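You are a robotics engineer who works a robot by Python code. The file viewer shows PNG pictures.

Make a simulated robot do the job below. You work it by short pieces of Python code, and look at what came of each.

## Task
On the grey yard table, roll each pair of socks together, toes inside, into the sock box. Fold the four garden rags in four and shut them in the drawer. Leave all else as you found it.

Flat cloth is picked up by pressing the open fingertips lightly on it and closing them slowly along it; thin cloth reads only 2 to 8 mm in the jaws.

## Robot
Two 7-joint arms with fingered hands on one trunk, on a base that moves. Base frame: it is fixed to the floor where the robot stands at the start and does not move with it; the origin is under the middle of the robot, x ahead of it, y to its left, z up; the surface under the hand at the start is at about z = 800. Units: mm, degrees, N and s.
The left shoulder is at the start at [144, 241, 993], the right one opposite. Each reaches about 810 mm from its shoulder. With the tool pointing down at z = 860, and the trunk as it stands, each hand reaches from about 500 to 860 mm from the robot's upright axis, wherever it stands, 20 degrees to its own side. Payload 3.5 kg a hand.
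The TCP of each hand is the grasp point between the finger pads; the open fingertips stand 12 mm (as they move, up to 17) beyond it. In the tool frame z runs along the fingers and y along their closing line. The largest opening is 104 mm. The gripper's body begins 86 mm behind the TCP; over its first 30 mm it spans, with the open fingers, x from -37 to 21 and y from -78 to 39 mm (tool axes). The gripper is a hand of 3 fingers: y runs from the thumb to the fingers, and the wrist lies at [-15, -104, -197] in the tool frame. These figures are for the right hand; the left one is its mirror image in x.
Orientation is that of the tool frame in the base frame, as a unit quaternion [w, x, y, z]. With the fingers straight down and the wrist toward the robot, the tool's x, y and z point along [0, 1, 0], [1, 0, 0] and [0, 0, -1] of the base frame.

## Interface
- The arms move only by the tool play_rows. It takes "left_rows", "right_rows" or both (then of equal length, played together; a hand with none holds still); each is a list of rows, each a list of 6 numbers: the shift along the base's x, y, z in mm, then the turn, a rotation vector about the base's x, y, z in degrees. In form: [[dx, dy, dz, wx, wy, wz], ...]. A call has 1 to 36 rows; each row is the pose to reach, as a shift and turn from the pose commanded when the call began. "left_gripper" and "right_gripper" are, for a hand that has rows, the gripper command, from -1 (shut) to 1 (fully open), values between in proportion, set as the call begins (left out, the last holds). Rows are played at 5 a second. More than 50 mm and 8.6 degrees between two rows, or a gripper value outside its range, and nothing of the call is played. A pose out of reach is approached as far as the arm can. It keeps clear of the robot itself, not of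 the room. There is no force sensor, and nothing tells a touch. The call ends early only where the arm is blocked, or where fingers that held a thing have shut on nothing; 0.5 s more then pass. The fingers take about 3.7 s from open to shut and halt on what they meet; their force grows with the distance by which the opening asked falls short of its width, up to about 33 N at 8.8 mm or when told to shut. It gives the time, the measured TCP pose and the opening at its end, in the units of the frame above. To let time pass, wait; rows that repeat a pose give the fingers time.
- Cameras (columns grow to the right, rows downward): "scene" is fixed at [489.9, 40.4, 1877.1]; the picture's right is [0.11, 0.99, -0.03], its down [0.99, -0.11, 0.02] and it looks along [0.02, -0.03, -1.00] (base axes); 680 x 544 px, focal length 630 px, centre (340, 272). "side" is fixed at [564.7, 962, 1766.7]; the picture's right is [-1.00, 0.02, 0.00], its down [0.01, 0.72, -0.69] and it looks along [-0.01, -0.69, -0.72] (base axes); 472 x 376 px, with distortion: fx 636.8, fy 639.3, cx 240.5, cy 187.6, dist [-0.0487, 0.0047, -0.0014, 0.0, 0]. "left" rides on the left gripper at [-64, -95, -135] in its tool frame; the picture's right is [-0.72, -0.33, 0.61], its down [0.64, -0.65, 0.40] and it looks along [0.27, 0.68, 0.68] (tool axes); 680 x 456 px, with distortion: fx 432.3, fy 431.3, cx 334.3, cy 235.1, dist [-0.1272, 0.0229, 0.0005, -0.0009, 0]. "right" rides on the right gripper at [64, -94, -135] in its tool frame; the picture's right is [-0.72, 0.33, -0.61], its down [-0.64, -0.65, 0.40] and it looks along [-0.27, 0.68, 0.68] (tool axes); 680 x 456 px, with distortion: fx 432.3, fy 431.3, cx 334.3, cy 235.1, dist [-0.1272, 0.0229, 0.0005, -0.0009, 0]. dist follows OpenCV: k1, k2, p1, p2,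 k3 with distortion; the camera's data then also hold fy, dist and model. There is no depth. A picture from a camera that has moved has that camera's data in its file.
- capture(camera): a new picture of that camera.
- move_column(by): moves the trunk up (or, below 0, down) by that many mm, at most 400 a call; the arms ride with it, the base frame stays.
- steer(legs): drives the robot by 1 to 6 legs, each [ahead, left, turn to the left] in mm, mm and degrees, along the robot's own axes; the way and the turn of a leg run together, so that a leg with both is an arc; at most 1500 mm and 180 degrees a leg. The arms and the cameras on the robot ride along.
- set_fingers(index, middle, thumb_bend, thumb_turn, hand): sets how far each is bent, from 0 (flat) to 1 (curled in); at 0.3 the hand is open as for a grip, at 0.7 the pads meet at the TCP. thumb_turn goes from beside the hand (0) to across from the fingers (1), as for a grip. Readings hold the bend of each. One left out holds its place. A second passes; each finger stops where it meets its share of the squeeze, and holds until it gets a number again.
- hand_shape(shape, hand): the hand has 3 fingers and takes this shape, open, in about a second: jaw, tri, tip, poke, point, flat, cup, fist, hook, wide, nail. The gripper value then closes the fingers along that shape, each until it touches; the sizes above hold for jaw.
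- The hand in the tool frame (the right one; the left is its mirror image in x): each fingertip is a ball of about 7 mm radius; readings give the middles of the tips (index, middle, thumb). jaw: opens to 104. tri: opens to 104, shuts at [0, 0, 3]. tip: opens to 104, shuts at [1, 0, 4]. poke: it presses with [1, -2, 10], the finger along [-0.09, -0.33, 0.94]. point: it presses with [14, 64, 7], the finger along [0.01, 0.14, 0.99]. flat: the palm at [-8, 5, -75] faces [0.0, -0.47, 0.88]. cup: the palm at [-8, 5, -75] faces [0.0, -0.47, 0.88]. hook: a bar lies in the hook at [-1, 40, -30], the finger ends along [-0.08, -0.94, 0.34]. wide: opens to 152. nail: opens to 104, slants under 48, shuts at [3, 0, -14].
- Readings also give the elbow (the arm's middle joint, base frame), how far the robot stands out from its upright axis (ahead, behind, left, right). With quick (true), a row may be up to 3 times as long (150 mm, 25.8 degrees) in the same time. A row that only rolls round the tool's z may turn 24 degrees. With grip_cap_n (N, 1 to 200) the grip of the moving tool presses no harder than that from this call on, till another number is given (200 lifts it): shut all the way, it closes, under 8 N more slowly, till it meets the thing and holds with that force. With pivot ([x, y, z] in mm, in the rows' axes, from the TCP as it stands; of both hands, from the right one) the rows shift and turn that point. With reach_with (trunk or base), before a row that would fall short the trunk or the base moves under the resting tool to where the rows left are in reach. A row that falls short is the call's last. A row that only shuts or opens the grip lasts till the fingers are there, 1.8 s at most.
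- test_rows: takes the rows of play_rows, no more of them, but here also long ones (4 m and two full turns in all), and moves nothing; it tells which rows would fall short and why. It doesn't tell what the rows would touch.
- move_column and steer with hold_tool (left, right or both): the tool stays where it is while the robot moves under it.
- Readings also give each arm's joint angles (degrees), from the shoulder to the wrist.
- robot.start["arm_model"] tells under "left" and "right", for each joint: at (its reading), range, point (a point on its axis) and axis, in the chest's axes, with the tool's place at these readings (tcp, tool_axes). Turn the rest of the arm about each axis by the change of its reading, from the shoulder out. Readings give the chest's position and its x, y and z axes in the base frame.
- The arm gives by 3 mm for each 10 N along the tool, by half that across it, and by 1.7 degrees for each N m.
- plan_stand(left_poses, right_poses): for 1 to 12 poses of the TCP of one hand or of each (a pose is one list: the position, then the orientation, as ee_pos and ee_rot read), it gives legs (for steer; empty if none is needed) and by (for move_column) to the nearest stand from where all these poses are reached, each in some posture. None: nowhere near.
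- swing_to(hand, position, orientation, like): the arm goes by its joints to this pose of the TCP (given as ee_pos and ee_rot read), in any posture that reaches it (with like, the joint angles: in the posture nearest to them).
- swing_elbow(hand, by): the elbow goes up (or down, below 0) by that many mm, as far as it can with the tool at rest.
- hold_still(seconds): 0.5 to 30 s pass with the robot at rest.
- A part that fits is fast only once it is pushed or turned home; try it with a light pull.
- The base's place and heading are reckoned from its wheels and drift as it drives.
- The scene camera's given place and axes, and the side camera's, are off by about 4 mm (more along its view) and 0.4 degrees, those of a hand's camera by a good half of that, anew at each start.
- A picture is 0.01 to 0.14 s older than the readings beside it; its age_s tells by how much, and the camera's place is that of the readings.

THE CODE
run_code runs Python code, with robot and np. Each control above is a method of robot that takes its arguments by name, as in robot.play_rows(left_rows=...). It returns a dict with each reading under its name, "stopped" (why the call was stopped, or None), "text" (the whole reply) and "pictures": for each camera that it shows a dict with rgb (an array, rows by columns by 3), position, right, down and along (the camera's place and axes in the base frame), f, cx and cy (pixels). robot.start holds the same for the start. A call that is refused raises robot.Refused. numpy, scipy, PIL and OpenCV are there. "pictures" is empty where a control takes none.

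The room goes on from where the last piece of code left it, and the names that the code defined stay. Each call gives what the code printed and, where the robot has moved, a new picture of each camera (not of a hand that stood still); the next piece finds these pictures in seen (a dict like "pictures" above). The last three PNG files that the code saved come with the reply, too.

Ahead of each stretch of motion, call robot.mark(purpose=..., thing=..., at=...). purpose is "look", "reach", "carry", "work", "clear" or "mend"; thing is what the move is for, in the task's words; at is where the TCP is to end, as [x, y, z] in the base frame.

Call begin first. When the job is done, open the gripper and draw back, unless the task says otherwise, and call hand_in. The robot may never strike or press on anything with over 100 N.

Request:
begin()

```text
The code runs in /workdir/runs/start0.
clock: 0.0
left_ee_pos: [415.6, 397.5, 993.2]
left_ee_rot: [-0.001, 0.707, 0.707, -0.001]
left_opening: 103.6
left_shape: jaw
left_bend: [0.3, 0.3, 0.3, 0.97]
left_fingertips: [[-5.5, 58.0, 3.4], [11.7, 59.1, 3.5], [0.1, -59.1, 2.2]]
left_joint angles: [-37.5, 86.6, 106.8, 127.0, 97.6, -99.5, 34.2]
left_elbow: [147.0, 543.0, 1005.0]
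right_ee_pos: [533.0, -54.3, 956.9]
right_ee_rot: [0.001, 0.707, 0.708, 0.001]
right_opening: 103.6
right_shape: jaw
right_bend: [0.3, 0.3, 0.3, 0.97]
right_fingertips: [[6.5, 58.2, 3.1], [-11.6, 58.6, 4.2], [0.1, -59.0, 2.0]]
right_joint angles: [131.6, 25.3, -80.9, 112.9, -102.4, 97.4, -94.4]
right_elbow: [408.0, -344.0, 1101.0]
trunk travel left (down, up): [-94.0, 660.0]
robot x, y, heading: [3.0, -1.3, 0.1]
stands out: [610.0, 240.0, 610.0, 400.0]
chest position: [125.0, 0.0, 1000.1]
chest axes: [[0.9378, 0.0, -0.3472], [0.0, 1.0, 0.0], [0.3472, 0.0, 0.9378]]
at 0 s; pictures: scene, right, left, side
```

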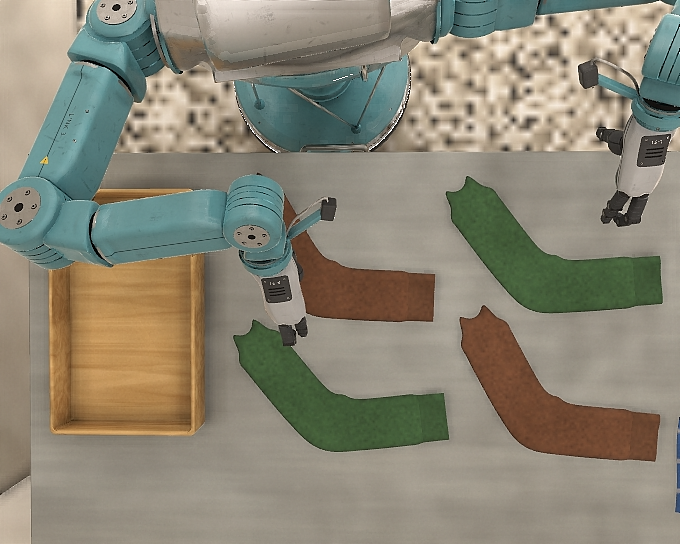

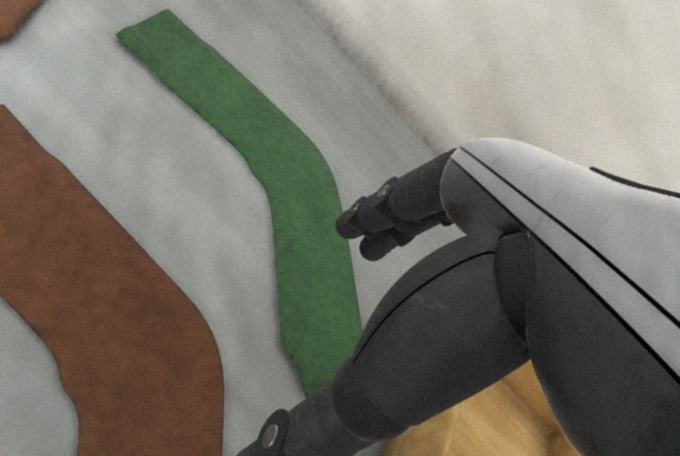

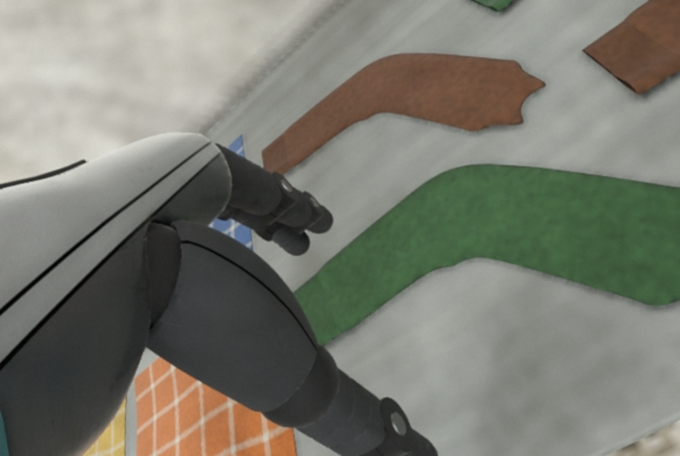

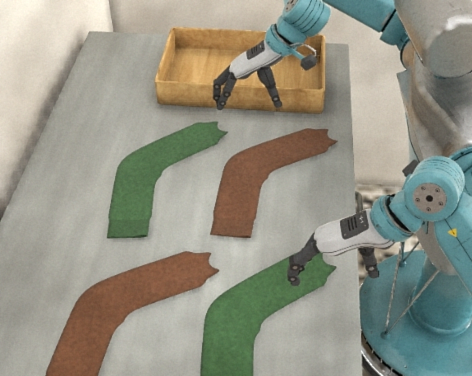

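```python
import numpy as np, cv2, json
from PIL import Image
S=robot.start
print(S.keys())
for k,v in S['pictures'].items():
    print(k,{a:(b if a!='rgb' else b.shape) for a,b in v.items()})
print(json.dumps(S['arm_model'],default=lambda o:np.array(o).tolist()))
print(S.get('text'))
def up(name,rgb,s=2,box=None):
    im=Image.fromarray(rgb)
    if box: im=im.crop(box)
    im=im.resize((int(im.width*s),int(im.height*s)),Image.LANCZOS); im.save(name)
up('a.png',S['pictures']['scene']['rgb'],2)
up('b.png',S['pictures']['side']['rgb'],3)
up('c.png',S['pictures']['left']['rgb'],2)
```

```text
dict_keys(['stopped', 'text', 'clock', 'left_ee_pos', 'left_ee_rot', 'left_opening', 'left_shape', 'left_bend', 'left_fingertips', 'left_joint angles', 'left_elbow', 'right_ee_pos', 'right_ee_rot', 'right_opening', 'right_shape', 'right_bend', 'right_fingertips', 'right_joint angles', 'right_elbow', 'trunk travel left (down, up)', 'robot x, y, heading', 'stands out', 'chest position', 'chest axes', 'pictures', 'arm_model'])
scene {'position': array([ 489.9,   40.4, 1877.1]), 'right': array([ 0.1093,  0.9937, -0.025 ]), 'down': array([ 0.9939, -0.1089,  0.0183]), 'along': array([ 0.0155, -0.0268, -0.9995]), 'f': 630.5, 'cx': 340.0, 'cy': 272.0, 'age_s': 0.09, 'rgb': (544, 680, 3)}
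right {'position': array([ 436.6,    9.2, 1092.5]), 'right': array([ 0.3255, -0.7192,  0.6138]), 'down': array([-0.6509, -0.6413, -0.4061]), 'along': array([ 0.6857, -0.2674, -0.6769]), 'f': 432.3, 'cx': 334.3, 'cy': 235.1, 'fy': 431.3, 'dist': array([-0.1272,  0.0229,  0.0005, -0.0009,  0.    ]), 'model': 'radial', 'age_s': 0.1, 'rgb': (456, 680, 3)}
left {'position': array([ 321.3,  333.2, 1128.6]), 'right': array([-0.3271, -0.719 , -0.6132]), 'down': array([-0.6524,  0.6412, -0.4039]), 'along': array([ 0.6836,  0.268 , -0.6789]), 'f': 432.3, 'cx': 334.3, 'cy': 235.1, 'fy': 431.3, 'dist': array([-0.1272,  0.0229,  0.0005, -0.0009,  0.    ]), 'model': 'radial', 'age_s': 0.105, 'rgb': (456, 680, 3)}
side {'position': array([ 564.7,  962. , 1766.7]), 'right': array([-0.9999,  0.0156,  0.    ]), 'down': array([ 0.0112,  0.7197, -0.6942]), 'along': array([-0.0108, -0.6941, -0.7198]), 'f': 636.8, 'cx': 240.5, 'cy': 187.6, 'fy': 639.3, 'dist': array([-0.0487,  0.0047, -0.0014,  0.    ,  0.    ]), 'model': 'radial', 'age_s': 0.078, 'rgb': (376, 472, 3)}
{"left": {"at": [-37.48, 86.6, 106.83, 126.95, 97.62, -99.5, 34.21], "range": [[-66.0, 170.0], [-23.0, 147.0], [-147.0, 147.0], [2.0, 144.0], [-164.0, 164.0], [-115.0, 115.0], [-172.0, 172.0]], "point": [[20.0, 173.5, 0.0], [20.0, 240.5, 0.0], [16.7, 330.8, -4.3], [19.2, 543.2, 12.6], [51.4, 517.7, 96.7], [108.7, 412.7, 243.5], [155.0, 412.7, 213.7]], "axis": [[0.0, -1.0, 0.0], [0.7936, 0.0, -0.6085], [0.0361, -0.9982, 0.0471], [0.9355, 0.0172, -0.353], [-0.3027, 0.5547, -0.7751], [-0.3049, -0.8268, -0.4726], [-0.8407, 0.0004, 0.5415]], "slides": [false, false, false, false, false, false, false], "tcp": [274.9, 397.5, 94.5], "tool_axes": [[0.0005, 1.0, 0.0], [0.9384, -0.0005, 0.3455], [0.3455, -0.0002, -0.9384]]}, "right": {"at":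 [131.59, 25.27, -80.94, 112.9, -102.36, 97.38, -94.35], "range": [[-66.0, 170.0], [-23.0, 147.0], [-147.0, 147.0], [2.0, 144.0], [-164.0, 164.0], [-115.0, 115.0], [-172.0, 172.0]], "point": [[20.0, -173.5, 0.0], [20.0, -240.5, 0.0], [81.2, -279.1, 54.3], [230.0, -343.6, 192.5], [244.1, -256.8, 224.6], [231.1, -69.6, 249.7], [277.4, -69.6, 220.1]], "axis": [[0.0, -1.0, 0.0], [0.6638, 0.0, -0.7479], [0.6764, -0.4268, 0.6003], [-0.7058, -0.1424, 0.694], [-0.0691, 0.9888, 0.1326], [-0.5376, 0.0751, -0.8398], [0.8423, 0.0013, -0.5391]], "slides": [false, false, false, false, false, false, false], "tcp": [397.6, -54.3, 101.2], "tool_axes": [[-0.0016, 1.0, 0.0], [0.9374, 0.0015, 0.3482], [0.3482, 0.0006, -0.9374]]}}
clock: 0.0
left_ee_pos: [415.6, 397.5, 993.2]
left_ee_rot: [-0.001, 0.707, 0.707, -0.001]
left_opening: 103.6
left_shape: jaw
left_bend: [0.3, 0.3, 0.3, 0.97]
left_fingertips: [[-5.5, 58.0, 3.4], [11.7, 59.1, 3.5], [0.1, -59.1, 2.2]]
left_joint angles: [-37.5, 86.6, 106.8, 127.0, 97.6, -99.5, 34.2]
left_elbow: [147.0, 543.0, 1005.0]
right_ee_pos: [533.0, -54.3, 956.9]
right_ee_rot: [0.001, 0.707, 0.708, 0.001]
right_opening: 103.6
right_shape: jaw
right_bend: [0.3, 0.3, 0.3, 0.97]
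right_fingertips: [[6.5, 58.2, 3.1], [-11.6, 58.6, 4.2], [0.1, -59.0, 2.0]]
right_joint angles: [131.6, 25.3, -80.9, 112.9, -102.4, 97.4, -94.4]
right_elbow: [408.0, -344.0, 1101.0]
trunk travel left (down, up): [-94.0, 660.0]
robot x, y, heading: [3.0, -1.3, 0.1]
stands out: [610.0, 240.0, 610.0, 400.0]
chest position: [125.0, 0.0, 1000.1]
chest axes: [[0.9378, 0.0, -0.3472], [0.0, 1.0, 0.0], [0.3472, 0.0, 0.9378]]
at 0 s; pictures: a.png, b.png, c.png
```

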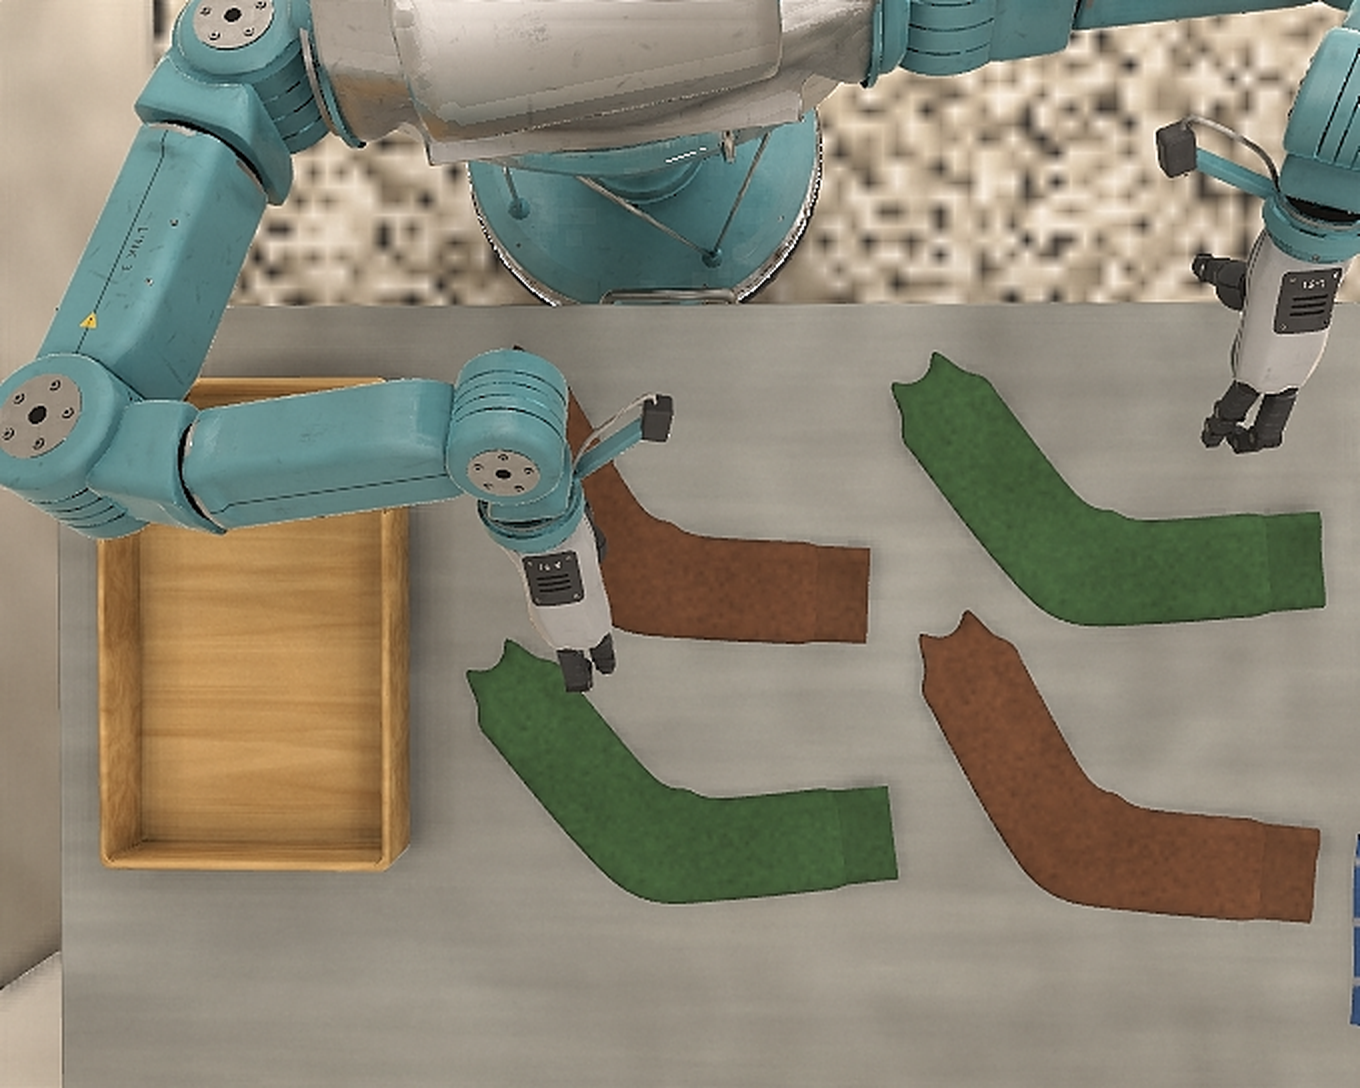

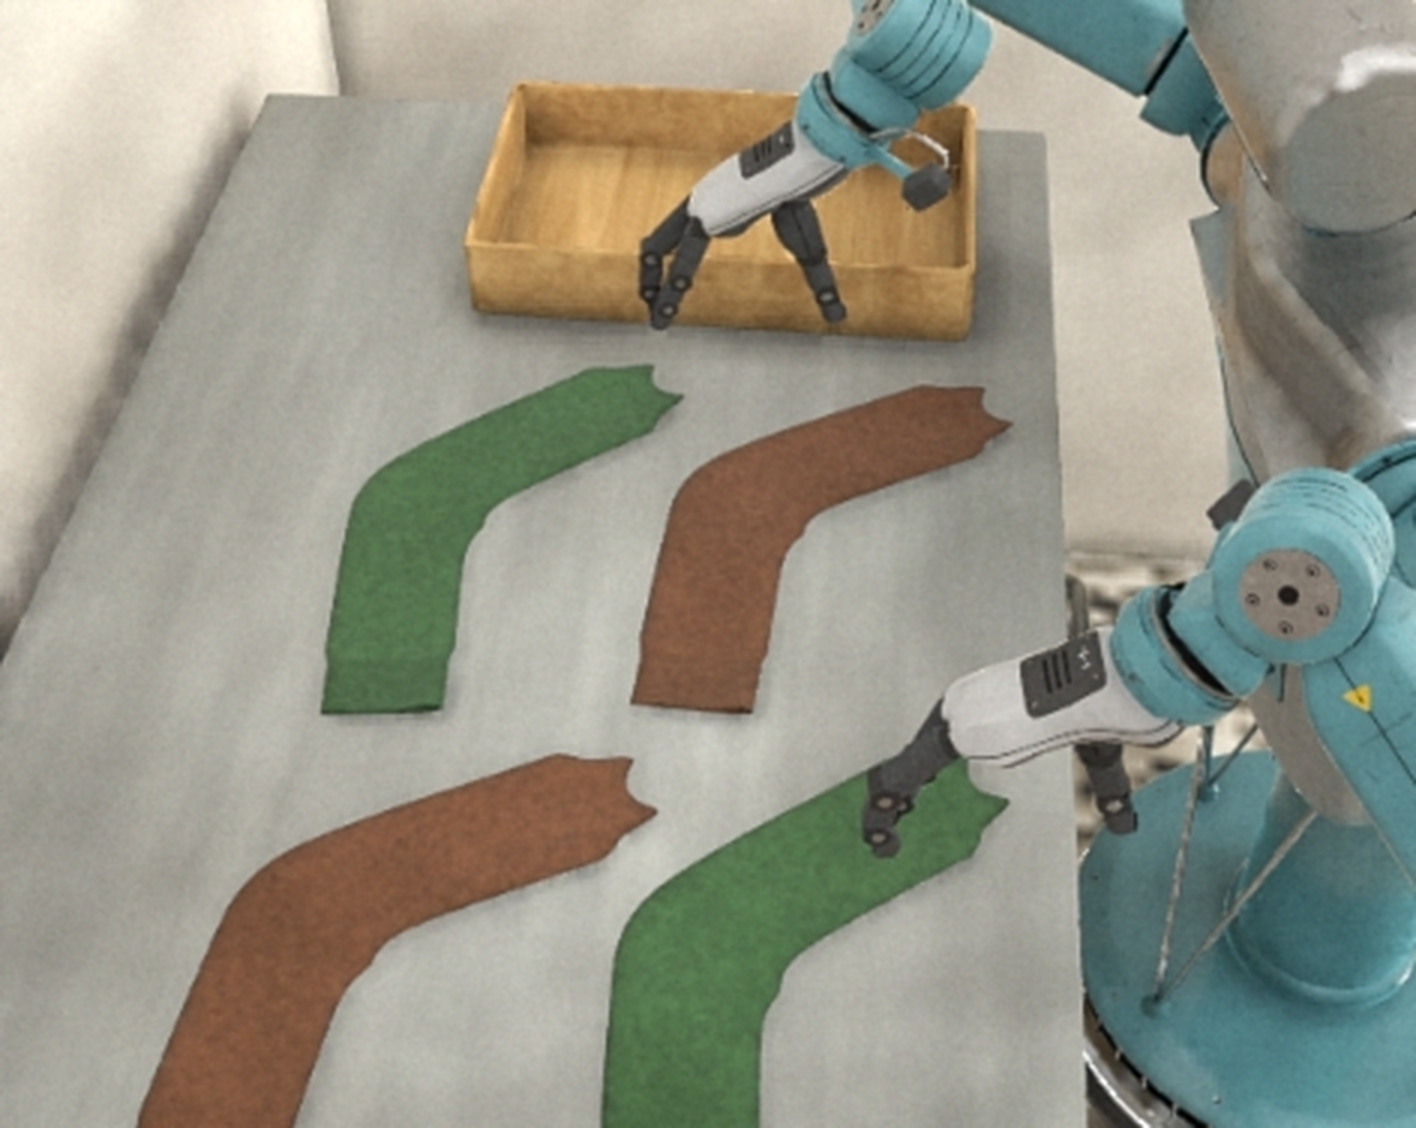

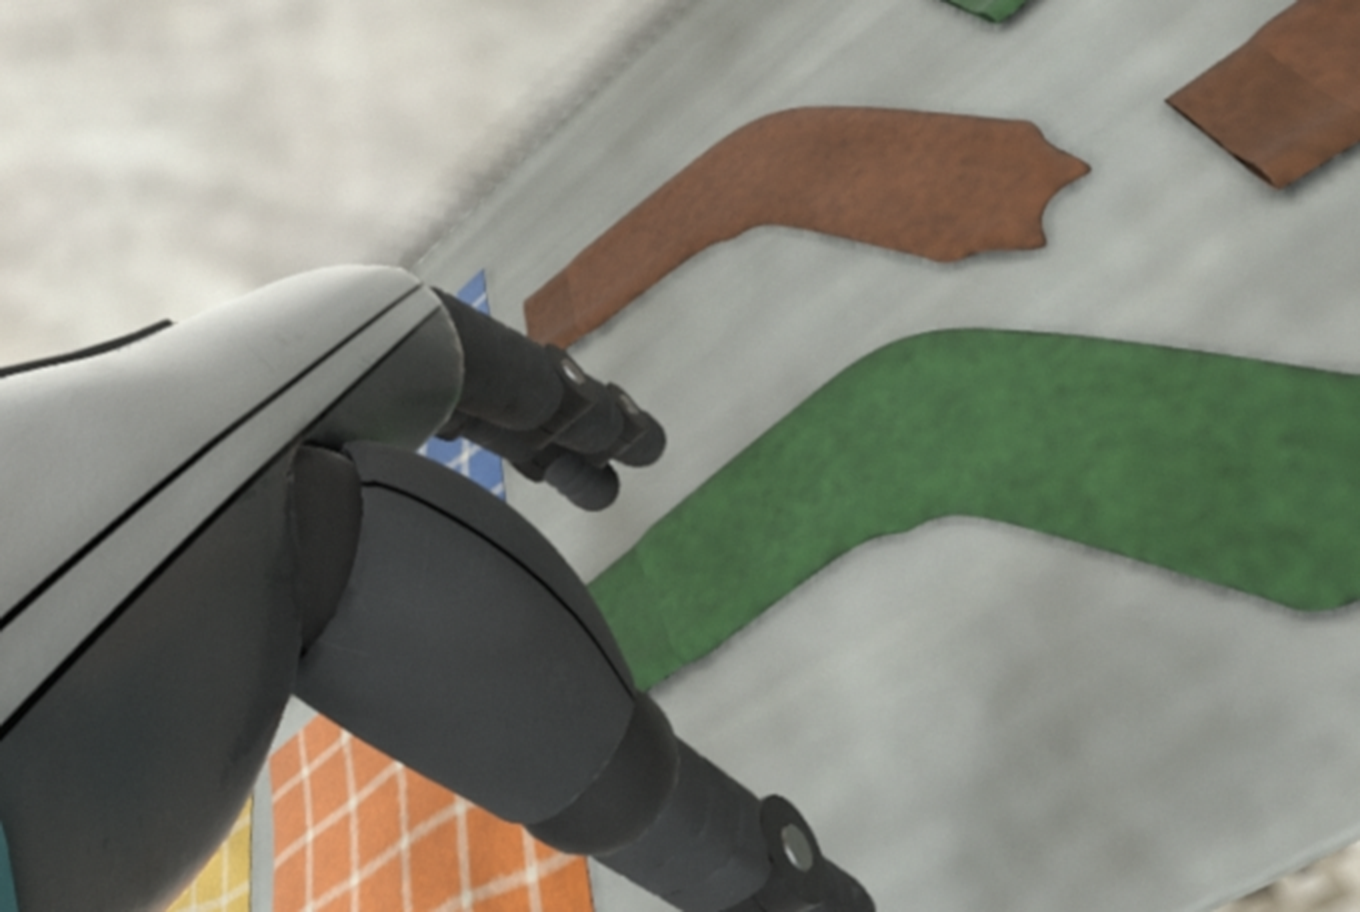

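```python
from scipy.spatial.transform import Rotation as Rot
from scipy.optimize import least_squares
def Kd(c):
    K=np.array([[c['f'],0,c['cx']],[0,c.get('fy',c['f']),c['cy']],[0,0,1.]])
    return K,np.array(c.get('dist',np.zeros(5)),float)
def Rc(c): return np.array([c['right'],c['down'],c['along']],float)
def ray(c,uv):
    K,d=Kd(c); p=cv2.undistortPointsIter(np.array(uv,float).reshape(-1,1,2),K,d,None,None,(3,100,1e-9)).reshape(-1,2)
    v=np.c_[p,np.ones(len(p))]@Rc(c); return v/np.linalg.norm(v,axis=1)[:,None]
def onz(c,uv,z=800):
    v=ray(c,uv); o=np.array(c['position']); t=(z-o[2])/v[:,2]; r=o+v*t[:,None]
    return r[0] if np.ndim(uv)==1 else r
def proj(c,P):
    K,d=Kd(c); P2=np.array(P,float).reshape(-1,3); q=(P2-np.array(c['position']))@Rc(c).T
    uv=cv2.projectPoints(q,np.zeros(3),np.zeros(3),K,d)[0].reshape(-1,2)
    return uv[0] if np.ndim(P)==1 else uv
def tri(*obs):
    A=np.zeros((3,3));b=np.zeros(3)
    for c,uv in obs:
        v=ray(c,uv)[0];M=np.eye(3)-np.outer(v,v);A+=M;b+=M@np.array(c['position'])
    p=np.linalg.solve(A,b)
    return p.round(1),[round(float(np.linalg.norm(np.cross(p-np.array(c['position']),ray(c,uv)[0]))),1) for c,uv in obs]
def ortho(c,x0,x1,y0,y1,z=800,s=1.5,name=None,grid=50):
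    # top view: image up = +x, image left = +y
    xs=np.arange(x1,x0,-1/s); ys=np.arange(y1,y0,-1/s)
    X,Y=np.meshgrid(xs,ys,indexing='ij'); P=np.c_[X.ravel(),Y.ravel(),np.full(X.size,z)]
    q=(P-np.array(c['position']))@Rc(c).T
    K,d=Kd(c); zz=np.maximum(q[:,2],1e-3); a=q[:,0]/zz;b=q[:,1]/zz;r2=a*a+b*b
    k=1+d[0]*r2+d[1]*r2*r2
    u=K[0,0]*(a*k+2*d[2]*a*b+d[3]*(r2+2*a*a))+K[0,2]; v=K[1,1]*(b*k+d[2]*(r2+2*b*b)+2*d[3]*a*b)+K[1,2]
    bad=(q[:,2]<1)|(r2>1.6); u[bad]=-10;v[bad]=-10
    im=cv2.remap(c['rgb'],u.reshape(X.shape).astype('f4'),v.reshape(X.shape).astype('f4'),cv2.INTER_CUBIC)
    raw=im.copy()
    if grid:
        ov=im.copy()
        for x in range(int(np.ceil(x0/grid))*grid,int(x1)+1,grid):
            r=int(round((x1-x)*s)); cv2.line(ov,(0,r),(im.shape[1],r),(255,255,0),1)
        for y in range(int(np.ceil(y0/grid))*grid,int(y1)+1,grid):
            r=int(round((y1-y)*s)); cv2.line(ov,(r,0),(r,im.shape[0]),(255,255,0),1)
        im=cv2.addWeighted(im,0.7,ov,0.3,0)
        for x in range(int(np.ceil(x0/grid))*grid,int(x1)+1,grid):
            cv2.putText(im,str(x),(2,int((x1-x)*s)-2),0,0.4,(255,0,0),1)
        for y in range(int(np.ceil(y0/grid))*grid,int(y1)+1,grid):
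            cv2.putText(im,str(y),(int((y1-y)*s)+2,12),0,0.4,(0,0,255),1)
    if name: Image.fromarray(im).save(name)
    return im
P0=S['pictures']
sc,sd,lf,rt=P0['scene'],P0['side'],P0['left'],P0['right']
h=lambda u,v,s=2:((u+.5)/s-.5,(v+.5)/s-.5)
print('green far cuff',tri((sc,h(897,879)),(sd,h(321,713,3)),(rt,(117,35))))
print('green far cuff2',tri((sc,h(888,787)),(sd,h(441,709,3)),(rt,(168,10))))
print('brown near cuff',tri((sc,h(866,642)),(sd,h(631,704,3)),(lf,h(1166,100))))
print('brown near cuff',tri((sc,h(869,548)),(sd,h(753,712,3)),(lf,h(1280,187))))
print('brown far toe',tri((sc,h(919,634)),(sd,h(633,759,3)),(lf,h(1090,168))))
print('brown far toe',tri((sc,h(968,611)),(sd,h(657,812,3)),(lf,h(1046,244))))
print('box',tri((sc,h(387,868)),(sd,h(466,243,3))),tri((sc,h(104,866)),(sd,h(517,84,3))),tri((sc,h(409,846)),(sd,h(473,309,3))))
ortho(sc,200,1000,-520,650,800,1.2,'a.png')
ortho(lf,200,1200,0,1400,800,1,'b.png')
ortho(sd,200,1000,-520,650,800,1.2,'c.png')
```

```text
green far cuff (array([803.5, 170. , 780.7]), [13.4, 23.4, 35.4])
green far cuff2 (array([739.1, 159.3, 830.1]), [14.0, 19.6, 29.4])
brown near cuff (array([609.4, 159.5, 805.8]), [3.6, 2.9, 1.6])
brown near cuff (array([530.4, 170.4, 809.3]), [3.7, 2.6, 1.8])
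brown far toe (array([607.6, 205.3, 806.4]), [3.9, 2.7, 2.0])
brown far toe (array([591.9, 246.8, 806. ]), [3.1, 2.8, 2.0])
box (array([ 742.8, -251.4,  869.2]), [3.0, 3.0]) (array([ 717.7, -483.2,  866. ]), [2.6, 2.6]) (array([ 742.2, -248.6,  806.3]), [3.8, 3.8])
at 0 s; pictures: a.png, b.png, c.png
```

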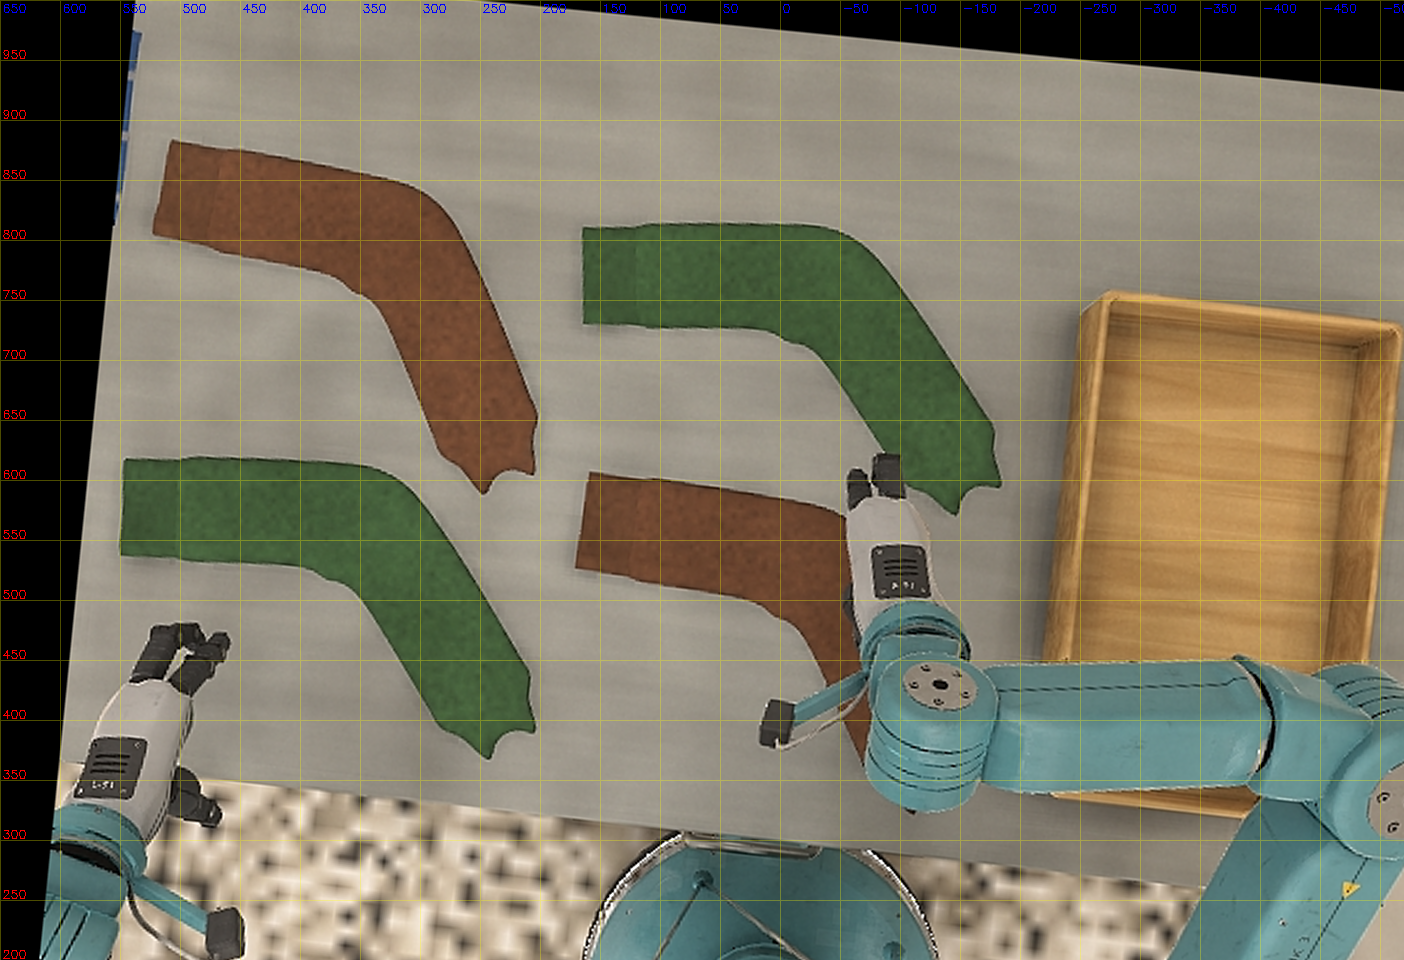

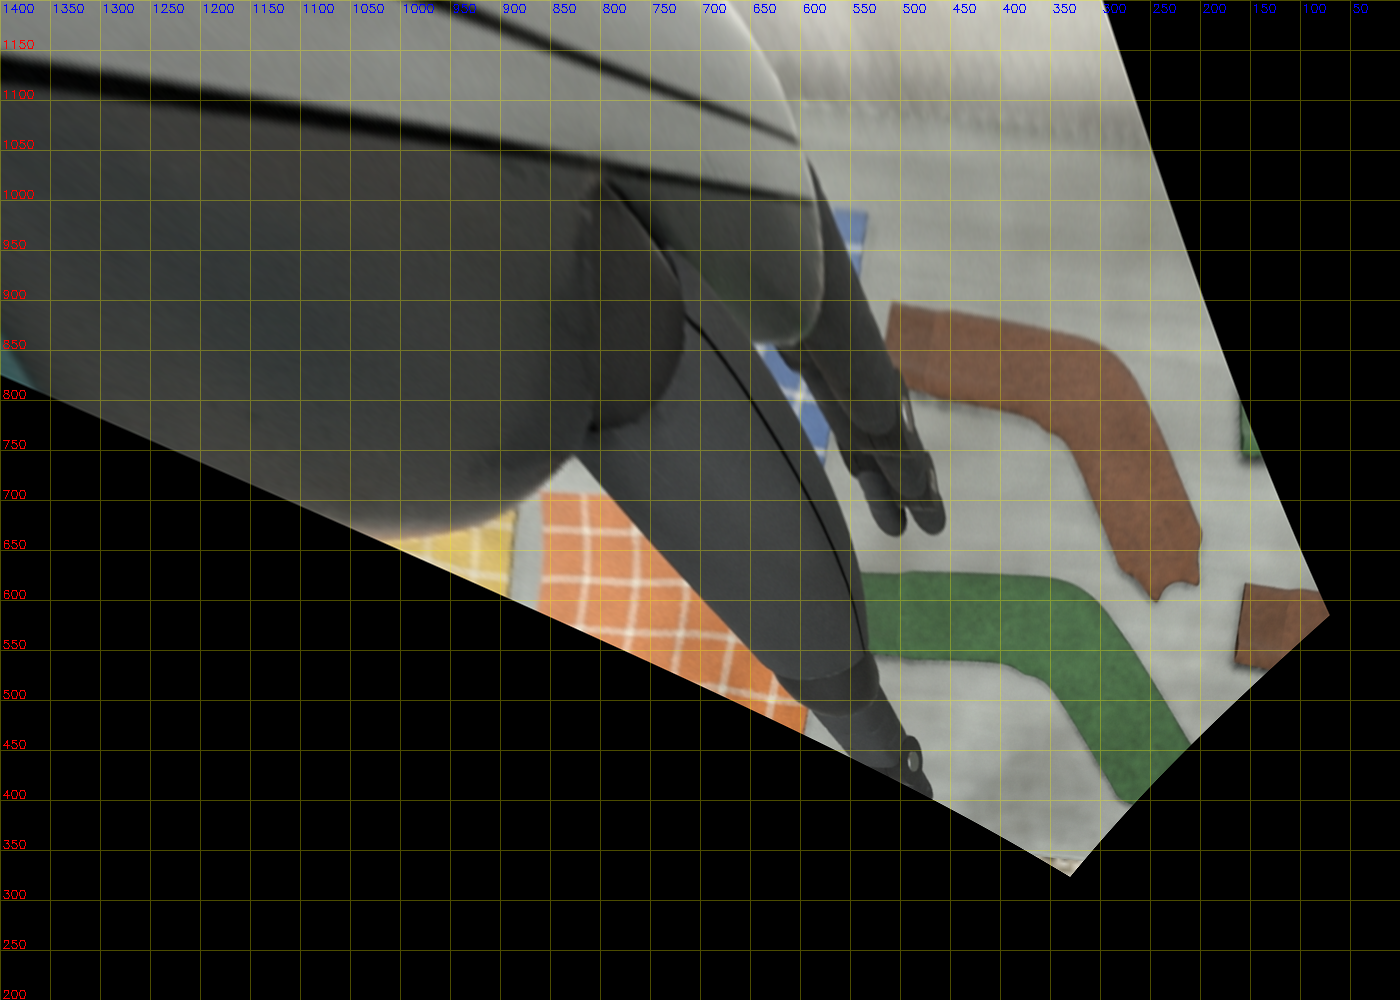

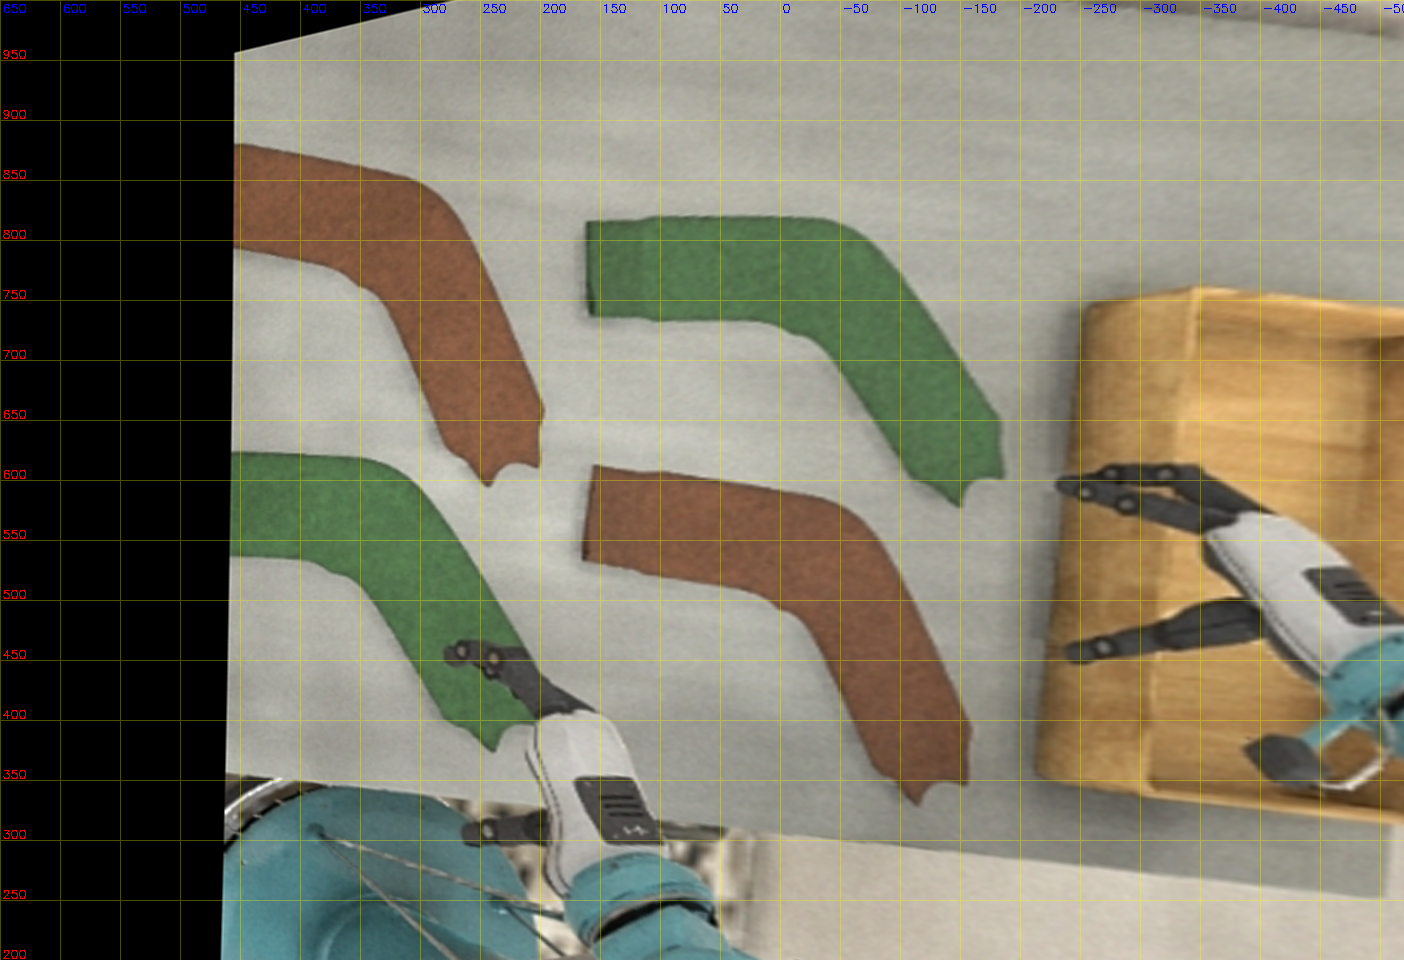

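```python
AM=S['arm_model']
def q2R(q): return Rot.from_quat([q[1],q[2],q[3],q[0]]).as_matrix()
def R2q(R):
    q=Rot.from_matrix(R).as_quat(); return [float(q[3]),float(q[0]),float(q[1]),float(q[2])]
R0=np.array([[0,1,0],[1,0,0],[0,0,-1.]])
def ori(yaw=0,pitch=0,roll=0):
    # yaw: heading of the closing line (thumb->fingers); pitch>0: fingers point forward along it; roll>0: fingers point to its left
    return Rot.from_euler('z',yaw,degrees=True).as_matrix()@Rot.from_euler('x',roll,degrees=True).as_matrix()@Rot.from_euler('y',-pitch,degrees=True).as_matrix()@R0
st=dict(S)
def chest(s=None):
    s=s or st; return np.array(s['chest position'],float),np.array(s['chest axes'],float).T
def fk(hand,q,ch=None):
    m=AM[hand]; cp,cR=ch or chest()
    R=np.eye(3);t=np.zeros(3);pts=[]
    for i in range(7):
        a=np.array(m['axis'][i]);a=a/np.linalg.norm(a);p=np.array(m['point'][i])
        pts.append(cp+cR@(R@p+t))
        Ri=cv2.Rodrigues(a*np.radians(q[i]-m['at'][i]))[0]
        t=R@(p-Ri@p)+t;R=R@Ri
    return cp+cR@(R@np.array(m['tcp'])+t),cR@R@np.array(m['tool_axes']).T,pts
print(fk('right',S['right_joint angles'])[:2],fk('right',S['right_joint angles'])[2][3])
print(fk('left',S['left_joint angles'])[:2],fk('left',S['left_joint angles'])[2][3])
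def ik(hand,p,R,q0=None,ch=None,margin=3):
    m=AM[hand];rg=np.array(m['range']);q0=np.array(st[hand+'_joint angles'] if q0 is None else q0,float)
    lo,hi=rg[:,0]+margin,rg[:,1]-margin
    def f(q):
        a,b,_=fk(hand,q,ch); return np.r_[a-p,cv2.Rodrigues(b@R.T)[0].ravel()*200,(q-q0)*0.003]
    r=least_squares(f,np.clip(q0,lo+.01,hi-.01),bounds=(lo,hi),max_nfev=60)
    return r.x,float(np.linalg.norm(r.fun[:6]))
cmd={hh:(np.array(S[hh+'_ee_pos'],float),q2R(S[hh+'_ee_rot'])) for hh in('left','right')}
def torows(hand,poses):
    p0,Rr=cmd[hand]
    return [[float(x) for x in np.r_[np.array(p)-p0,np.degrees(Rot.from_matrix(R@Rr.T).as_rotvec())]] for p,R in poses]
def test(left=None,right=None):
    kw={}
    if left: kw['left_rows']=torows('left',left)
    if right: kw['right_rows']=torows('right',right)
    try:
        r=robot.test_rows(**kw); return r['text']
    except robot.Refused as e: return 'REFUSED '+str(e)
print(test(left=[([577,520,812],ori(0)),([577,520,1000],ori(0)),([800,110,1000],ori(0)),([770,135,815],ori(0))]))
print(test(right=[([405,240,900],ori(32)),([405,240,812],ori(32)),([405,240,1000],ori(32)),([608,-150,1000],ori(32)),([608,-150,815],ori(32))]))
print(test(right=[([405,240,900],ori(122)),([405,240,812],ori(122)),([405,240,1000],ori(122)),([608,-150,1000],ori(122)),([608,-150,815],ori(122))]))
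print(test(left=[([840,487,812],ori(0))]))
print(test(left=[([840,487,812],ori(0,30))]))
print(test(right=[([365,-122,812],ori(25))]))
print(robot.plan_stand(left_poses=[[840,487,812]+R2q(ori(-10)),[564,138,815]+R2q(ori(-10))],right_poses=[[625,238,812]+R2q(ori(25)),[365,-122,815]+R2q(ori(25))])['text'])
```

```text
(array([533.19625046, -54.48858733, 957.34503686]), array([[-1.62461035e-03,  9.99986695e-01,  2.21430707e-03],
       [ 9.99999814e-01,  1.62352388e-03,  5.87509114e-04],
       [ 5.41047793e-04,  2.21436046e-03, -9.99986895e-01]])) [ 407.45242092 -343.75203453 1100.81484834]
(array([415.56998007, 397.41675638, 992.95138479]), array([[ 9.80990828e-04,  9.99987244e-01, -2.49539977e-03],
       [ 9.99999358e-01, -1.00987603e-03,  7.30953773e-04],
       [ 7.55777522e-04, -2.49623762e-03, -9.99987384e-01]])) [ 147.39604398  543.20025757 1005.23889092]
left hand would fall short: row 3 (row 3: the arm is stretched; short by 27.0 mm and 0.0 degrees; another posture of the arm reaches the last pose; with reach_with the robot looks for a place from which the rows are in reach)
left fingertips at the last pose, as now bent (base frame): [[828.0, 129.0, 812.0], [829.0, 146.0, 811.0], [711.0, 135.0, 813.0]]
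every row is in reach
right fingertips at the last pose, as now bent (base frame): [[654.0, -114.0, 812.0], [664.0, -128.0, 811.0], [558.0, -181.0, 813.0]]
right hand would fall short: row 1, 2, 3, 4, 5 (row 1: joint 7 at its end (1 is at the shoulder); short by 93.0 mm and 35.0 degrees; another posture of the arm reaches the last pose; with reach_with the robot looks for a place from which the rows are in reach)
right fingertips at the last pose, as now bent (base frame): [[572.0, -104.0, 812.0], [586.0, -94.0, 811.0], [639.0, -200.0, 813.0]]
left hand would fall short: row 1 (row 1: joint 1, 2 at its end (1 is at the shoulder); short by 72.0 mm and 0.0 degrees; no clear posture reaches the last pose from here; it does with the base 200.0 mm ahead and 0.0 to the left; with reach_with the robot looks for a place from which the rows are in reach)
left fingertips at the last pose, as now bent (base frame): [[898.0, 481.0, 809.0], [899.0, 498.0, 808.0], [781.0, 487.0, 810.0]]
every row is in reach
left fingertips at the last pose, as now bent (base frame): [[892.0, 481.0, 838.0], [893.0, 498.0, 838.0], [790.0, 487.0, 781.0]]
right hand would fall short: row 1 (row 1: joint 4 at its end (1 is at the shoulder); short by 98.0 mm and 10.0 degrees; the last pose is in reach with the trunk moved by 150.0 mm; with reach_with the robot looks for a place from which the rows are in reach)
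right fingertips at the last pose, as now bent (base frame): [[415.0, -92.0, 809.0], [423.0, -107.0, 808.0], [312.0, -147.0, 810.0]]
legs: [[75.0, 300.0, 0.0], [0.0, 0.0, -15.0]]
by: 0.0
at 0 s; pictures: scene, side
```

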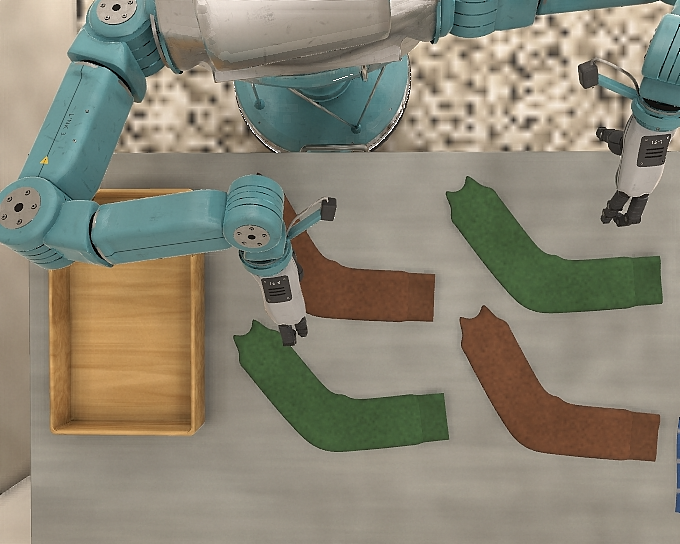

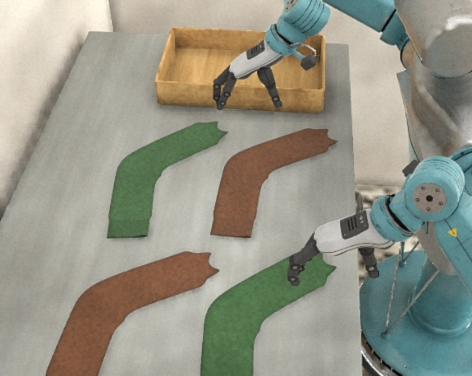

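```python
up('a.png',rt['rgb'],4,(0,0,300,200))
feat={
'gBc1':dict(scene=h(897,879),side=h(321,713,3),right=(168,10)),
'gBc2':dict(scene=h(888,787),side=h(441,709,3),right=(117,35),left=h(997,23)),
'bBc1':dict(scene=h(866,642),side=h(631,704,3),left=h(1166,100)),
'bBc2':dict(scene=h(869,548),side=h(753,712,3),left=h(1280,187)),
'bAt1':dict(scene=h(919,634),side=h(633,759,3),left=h(1090,168)),
'bAt2':dict(scene=h(968,611),side=h(657,812,3),left=h(1046,244)),
'bAc1':dict(scene=h(1311,922),left=h(524,303)),
'gBt1':dict(scene=h(467,672),side=h(653,365,3)),
'gBt2':dict(scene=h(507,640),side=h(683,397,3)),
'gAt2':dict(scene=h(935,352),side=h(1009,802,3)),
'bBt2':dict(scene=h(516,347),side=h(1012,424,3)),
}
def pert(c,x):
    c2=dict(c);c2['position']=np.array(c['position'])+x[:3];R=Rot.from_rotvec(np.radians(x[3:6])).as_matrix()
    for k in('right','down','along'): c2[k]=R@np.array(c[k])
    return c2
names=['scene','side','left','right'];sig={'scene':(3,.3),'side':(3,.3),'left':(1.5,.17),'right':(1.5,.17)}
fk_=list(feat)
def res(x):
    r=[];z=x[24]
    for i,n in enumerate(names):
        c=pert(P0[n],x[6*i:6*i+6]); r+=list(x[6*i:6*i+3]/sig[n][0])+list(x[6*i+3:6*i+6]/sig[n][1])
        for j,k in enumerate(fk_):
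            if n in feat[k]: r+=list((proj(c,np.r_[x[25+2*j:27+2*j],z])-feat[k][n])/(0.6 if n in('scene','side') else 1.2))
    return np.array(r)
x0=np.r_[np.zeros(24),805,np.concatenate([onz(sc,feat[k]['scene'],805)[:2] for k in fk_])]
r=least_squares(res,x0,loss='soft_l1');print(r.x[:24].reshape(4,6).round(2),r.x[24],np.abs(r.fun).max(),r.fun.std())
print(np.sqrt(np.linalg.inv(r.jac.T@r.jac)[24,24]))
for j,k in enumerate(fk_): print(k,r.x[25+2*j:27+2*j].round(1))
COR={'scene':r.x[0:6].copy(),'side':r.x[6:12].copy()}
def cam(n,pics=None):
    c=(pics or seen)[n]
    return pert(c,COR[n]) if n in COR else c
ortho(cam('scene',P0),300,950,-300,600,805,1.5,'b.png')
```

```text
[[ 1.53  0.19 -1.21 -0.03 -0.17  0.04]
 [-0.3   0.11  0.03 -0.07  0.04  0.01]
 [-0.83  0.32 -0.22  0.09  0.05 -0.03]
 [ 0.48 -0.4   0.52 -0.01 -0.09 -0.05]] 805.829439855582 1.258419467847413 0.4128469349552221
2.6610568627564084
gBc1 [813.4 163.9]
gBc2 [735.3 163.5]
bBc1 [610.4 158.9]
bBc2 [532.  169.1]
bAt1 [608.8 204.7]
bAt2 [593.1 246.5]
bAc1 [885.4 505.8]
gBt1 [ 599.9 -181.8]
gBt2 [ 576.4 -144.5]
gAt2 [373.2 242.3]
bBt2 [ 329.2 -109.3]
at 0 s; pictures: a.png, b.png
```

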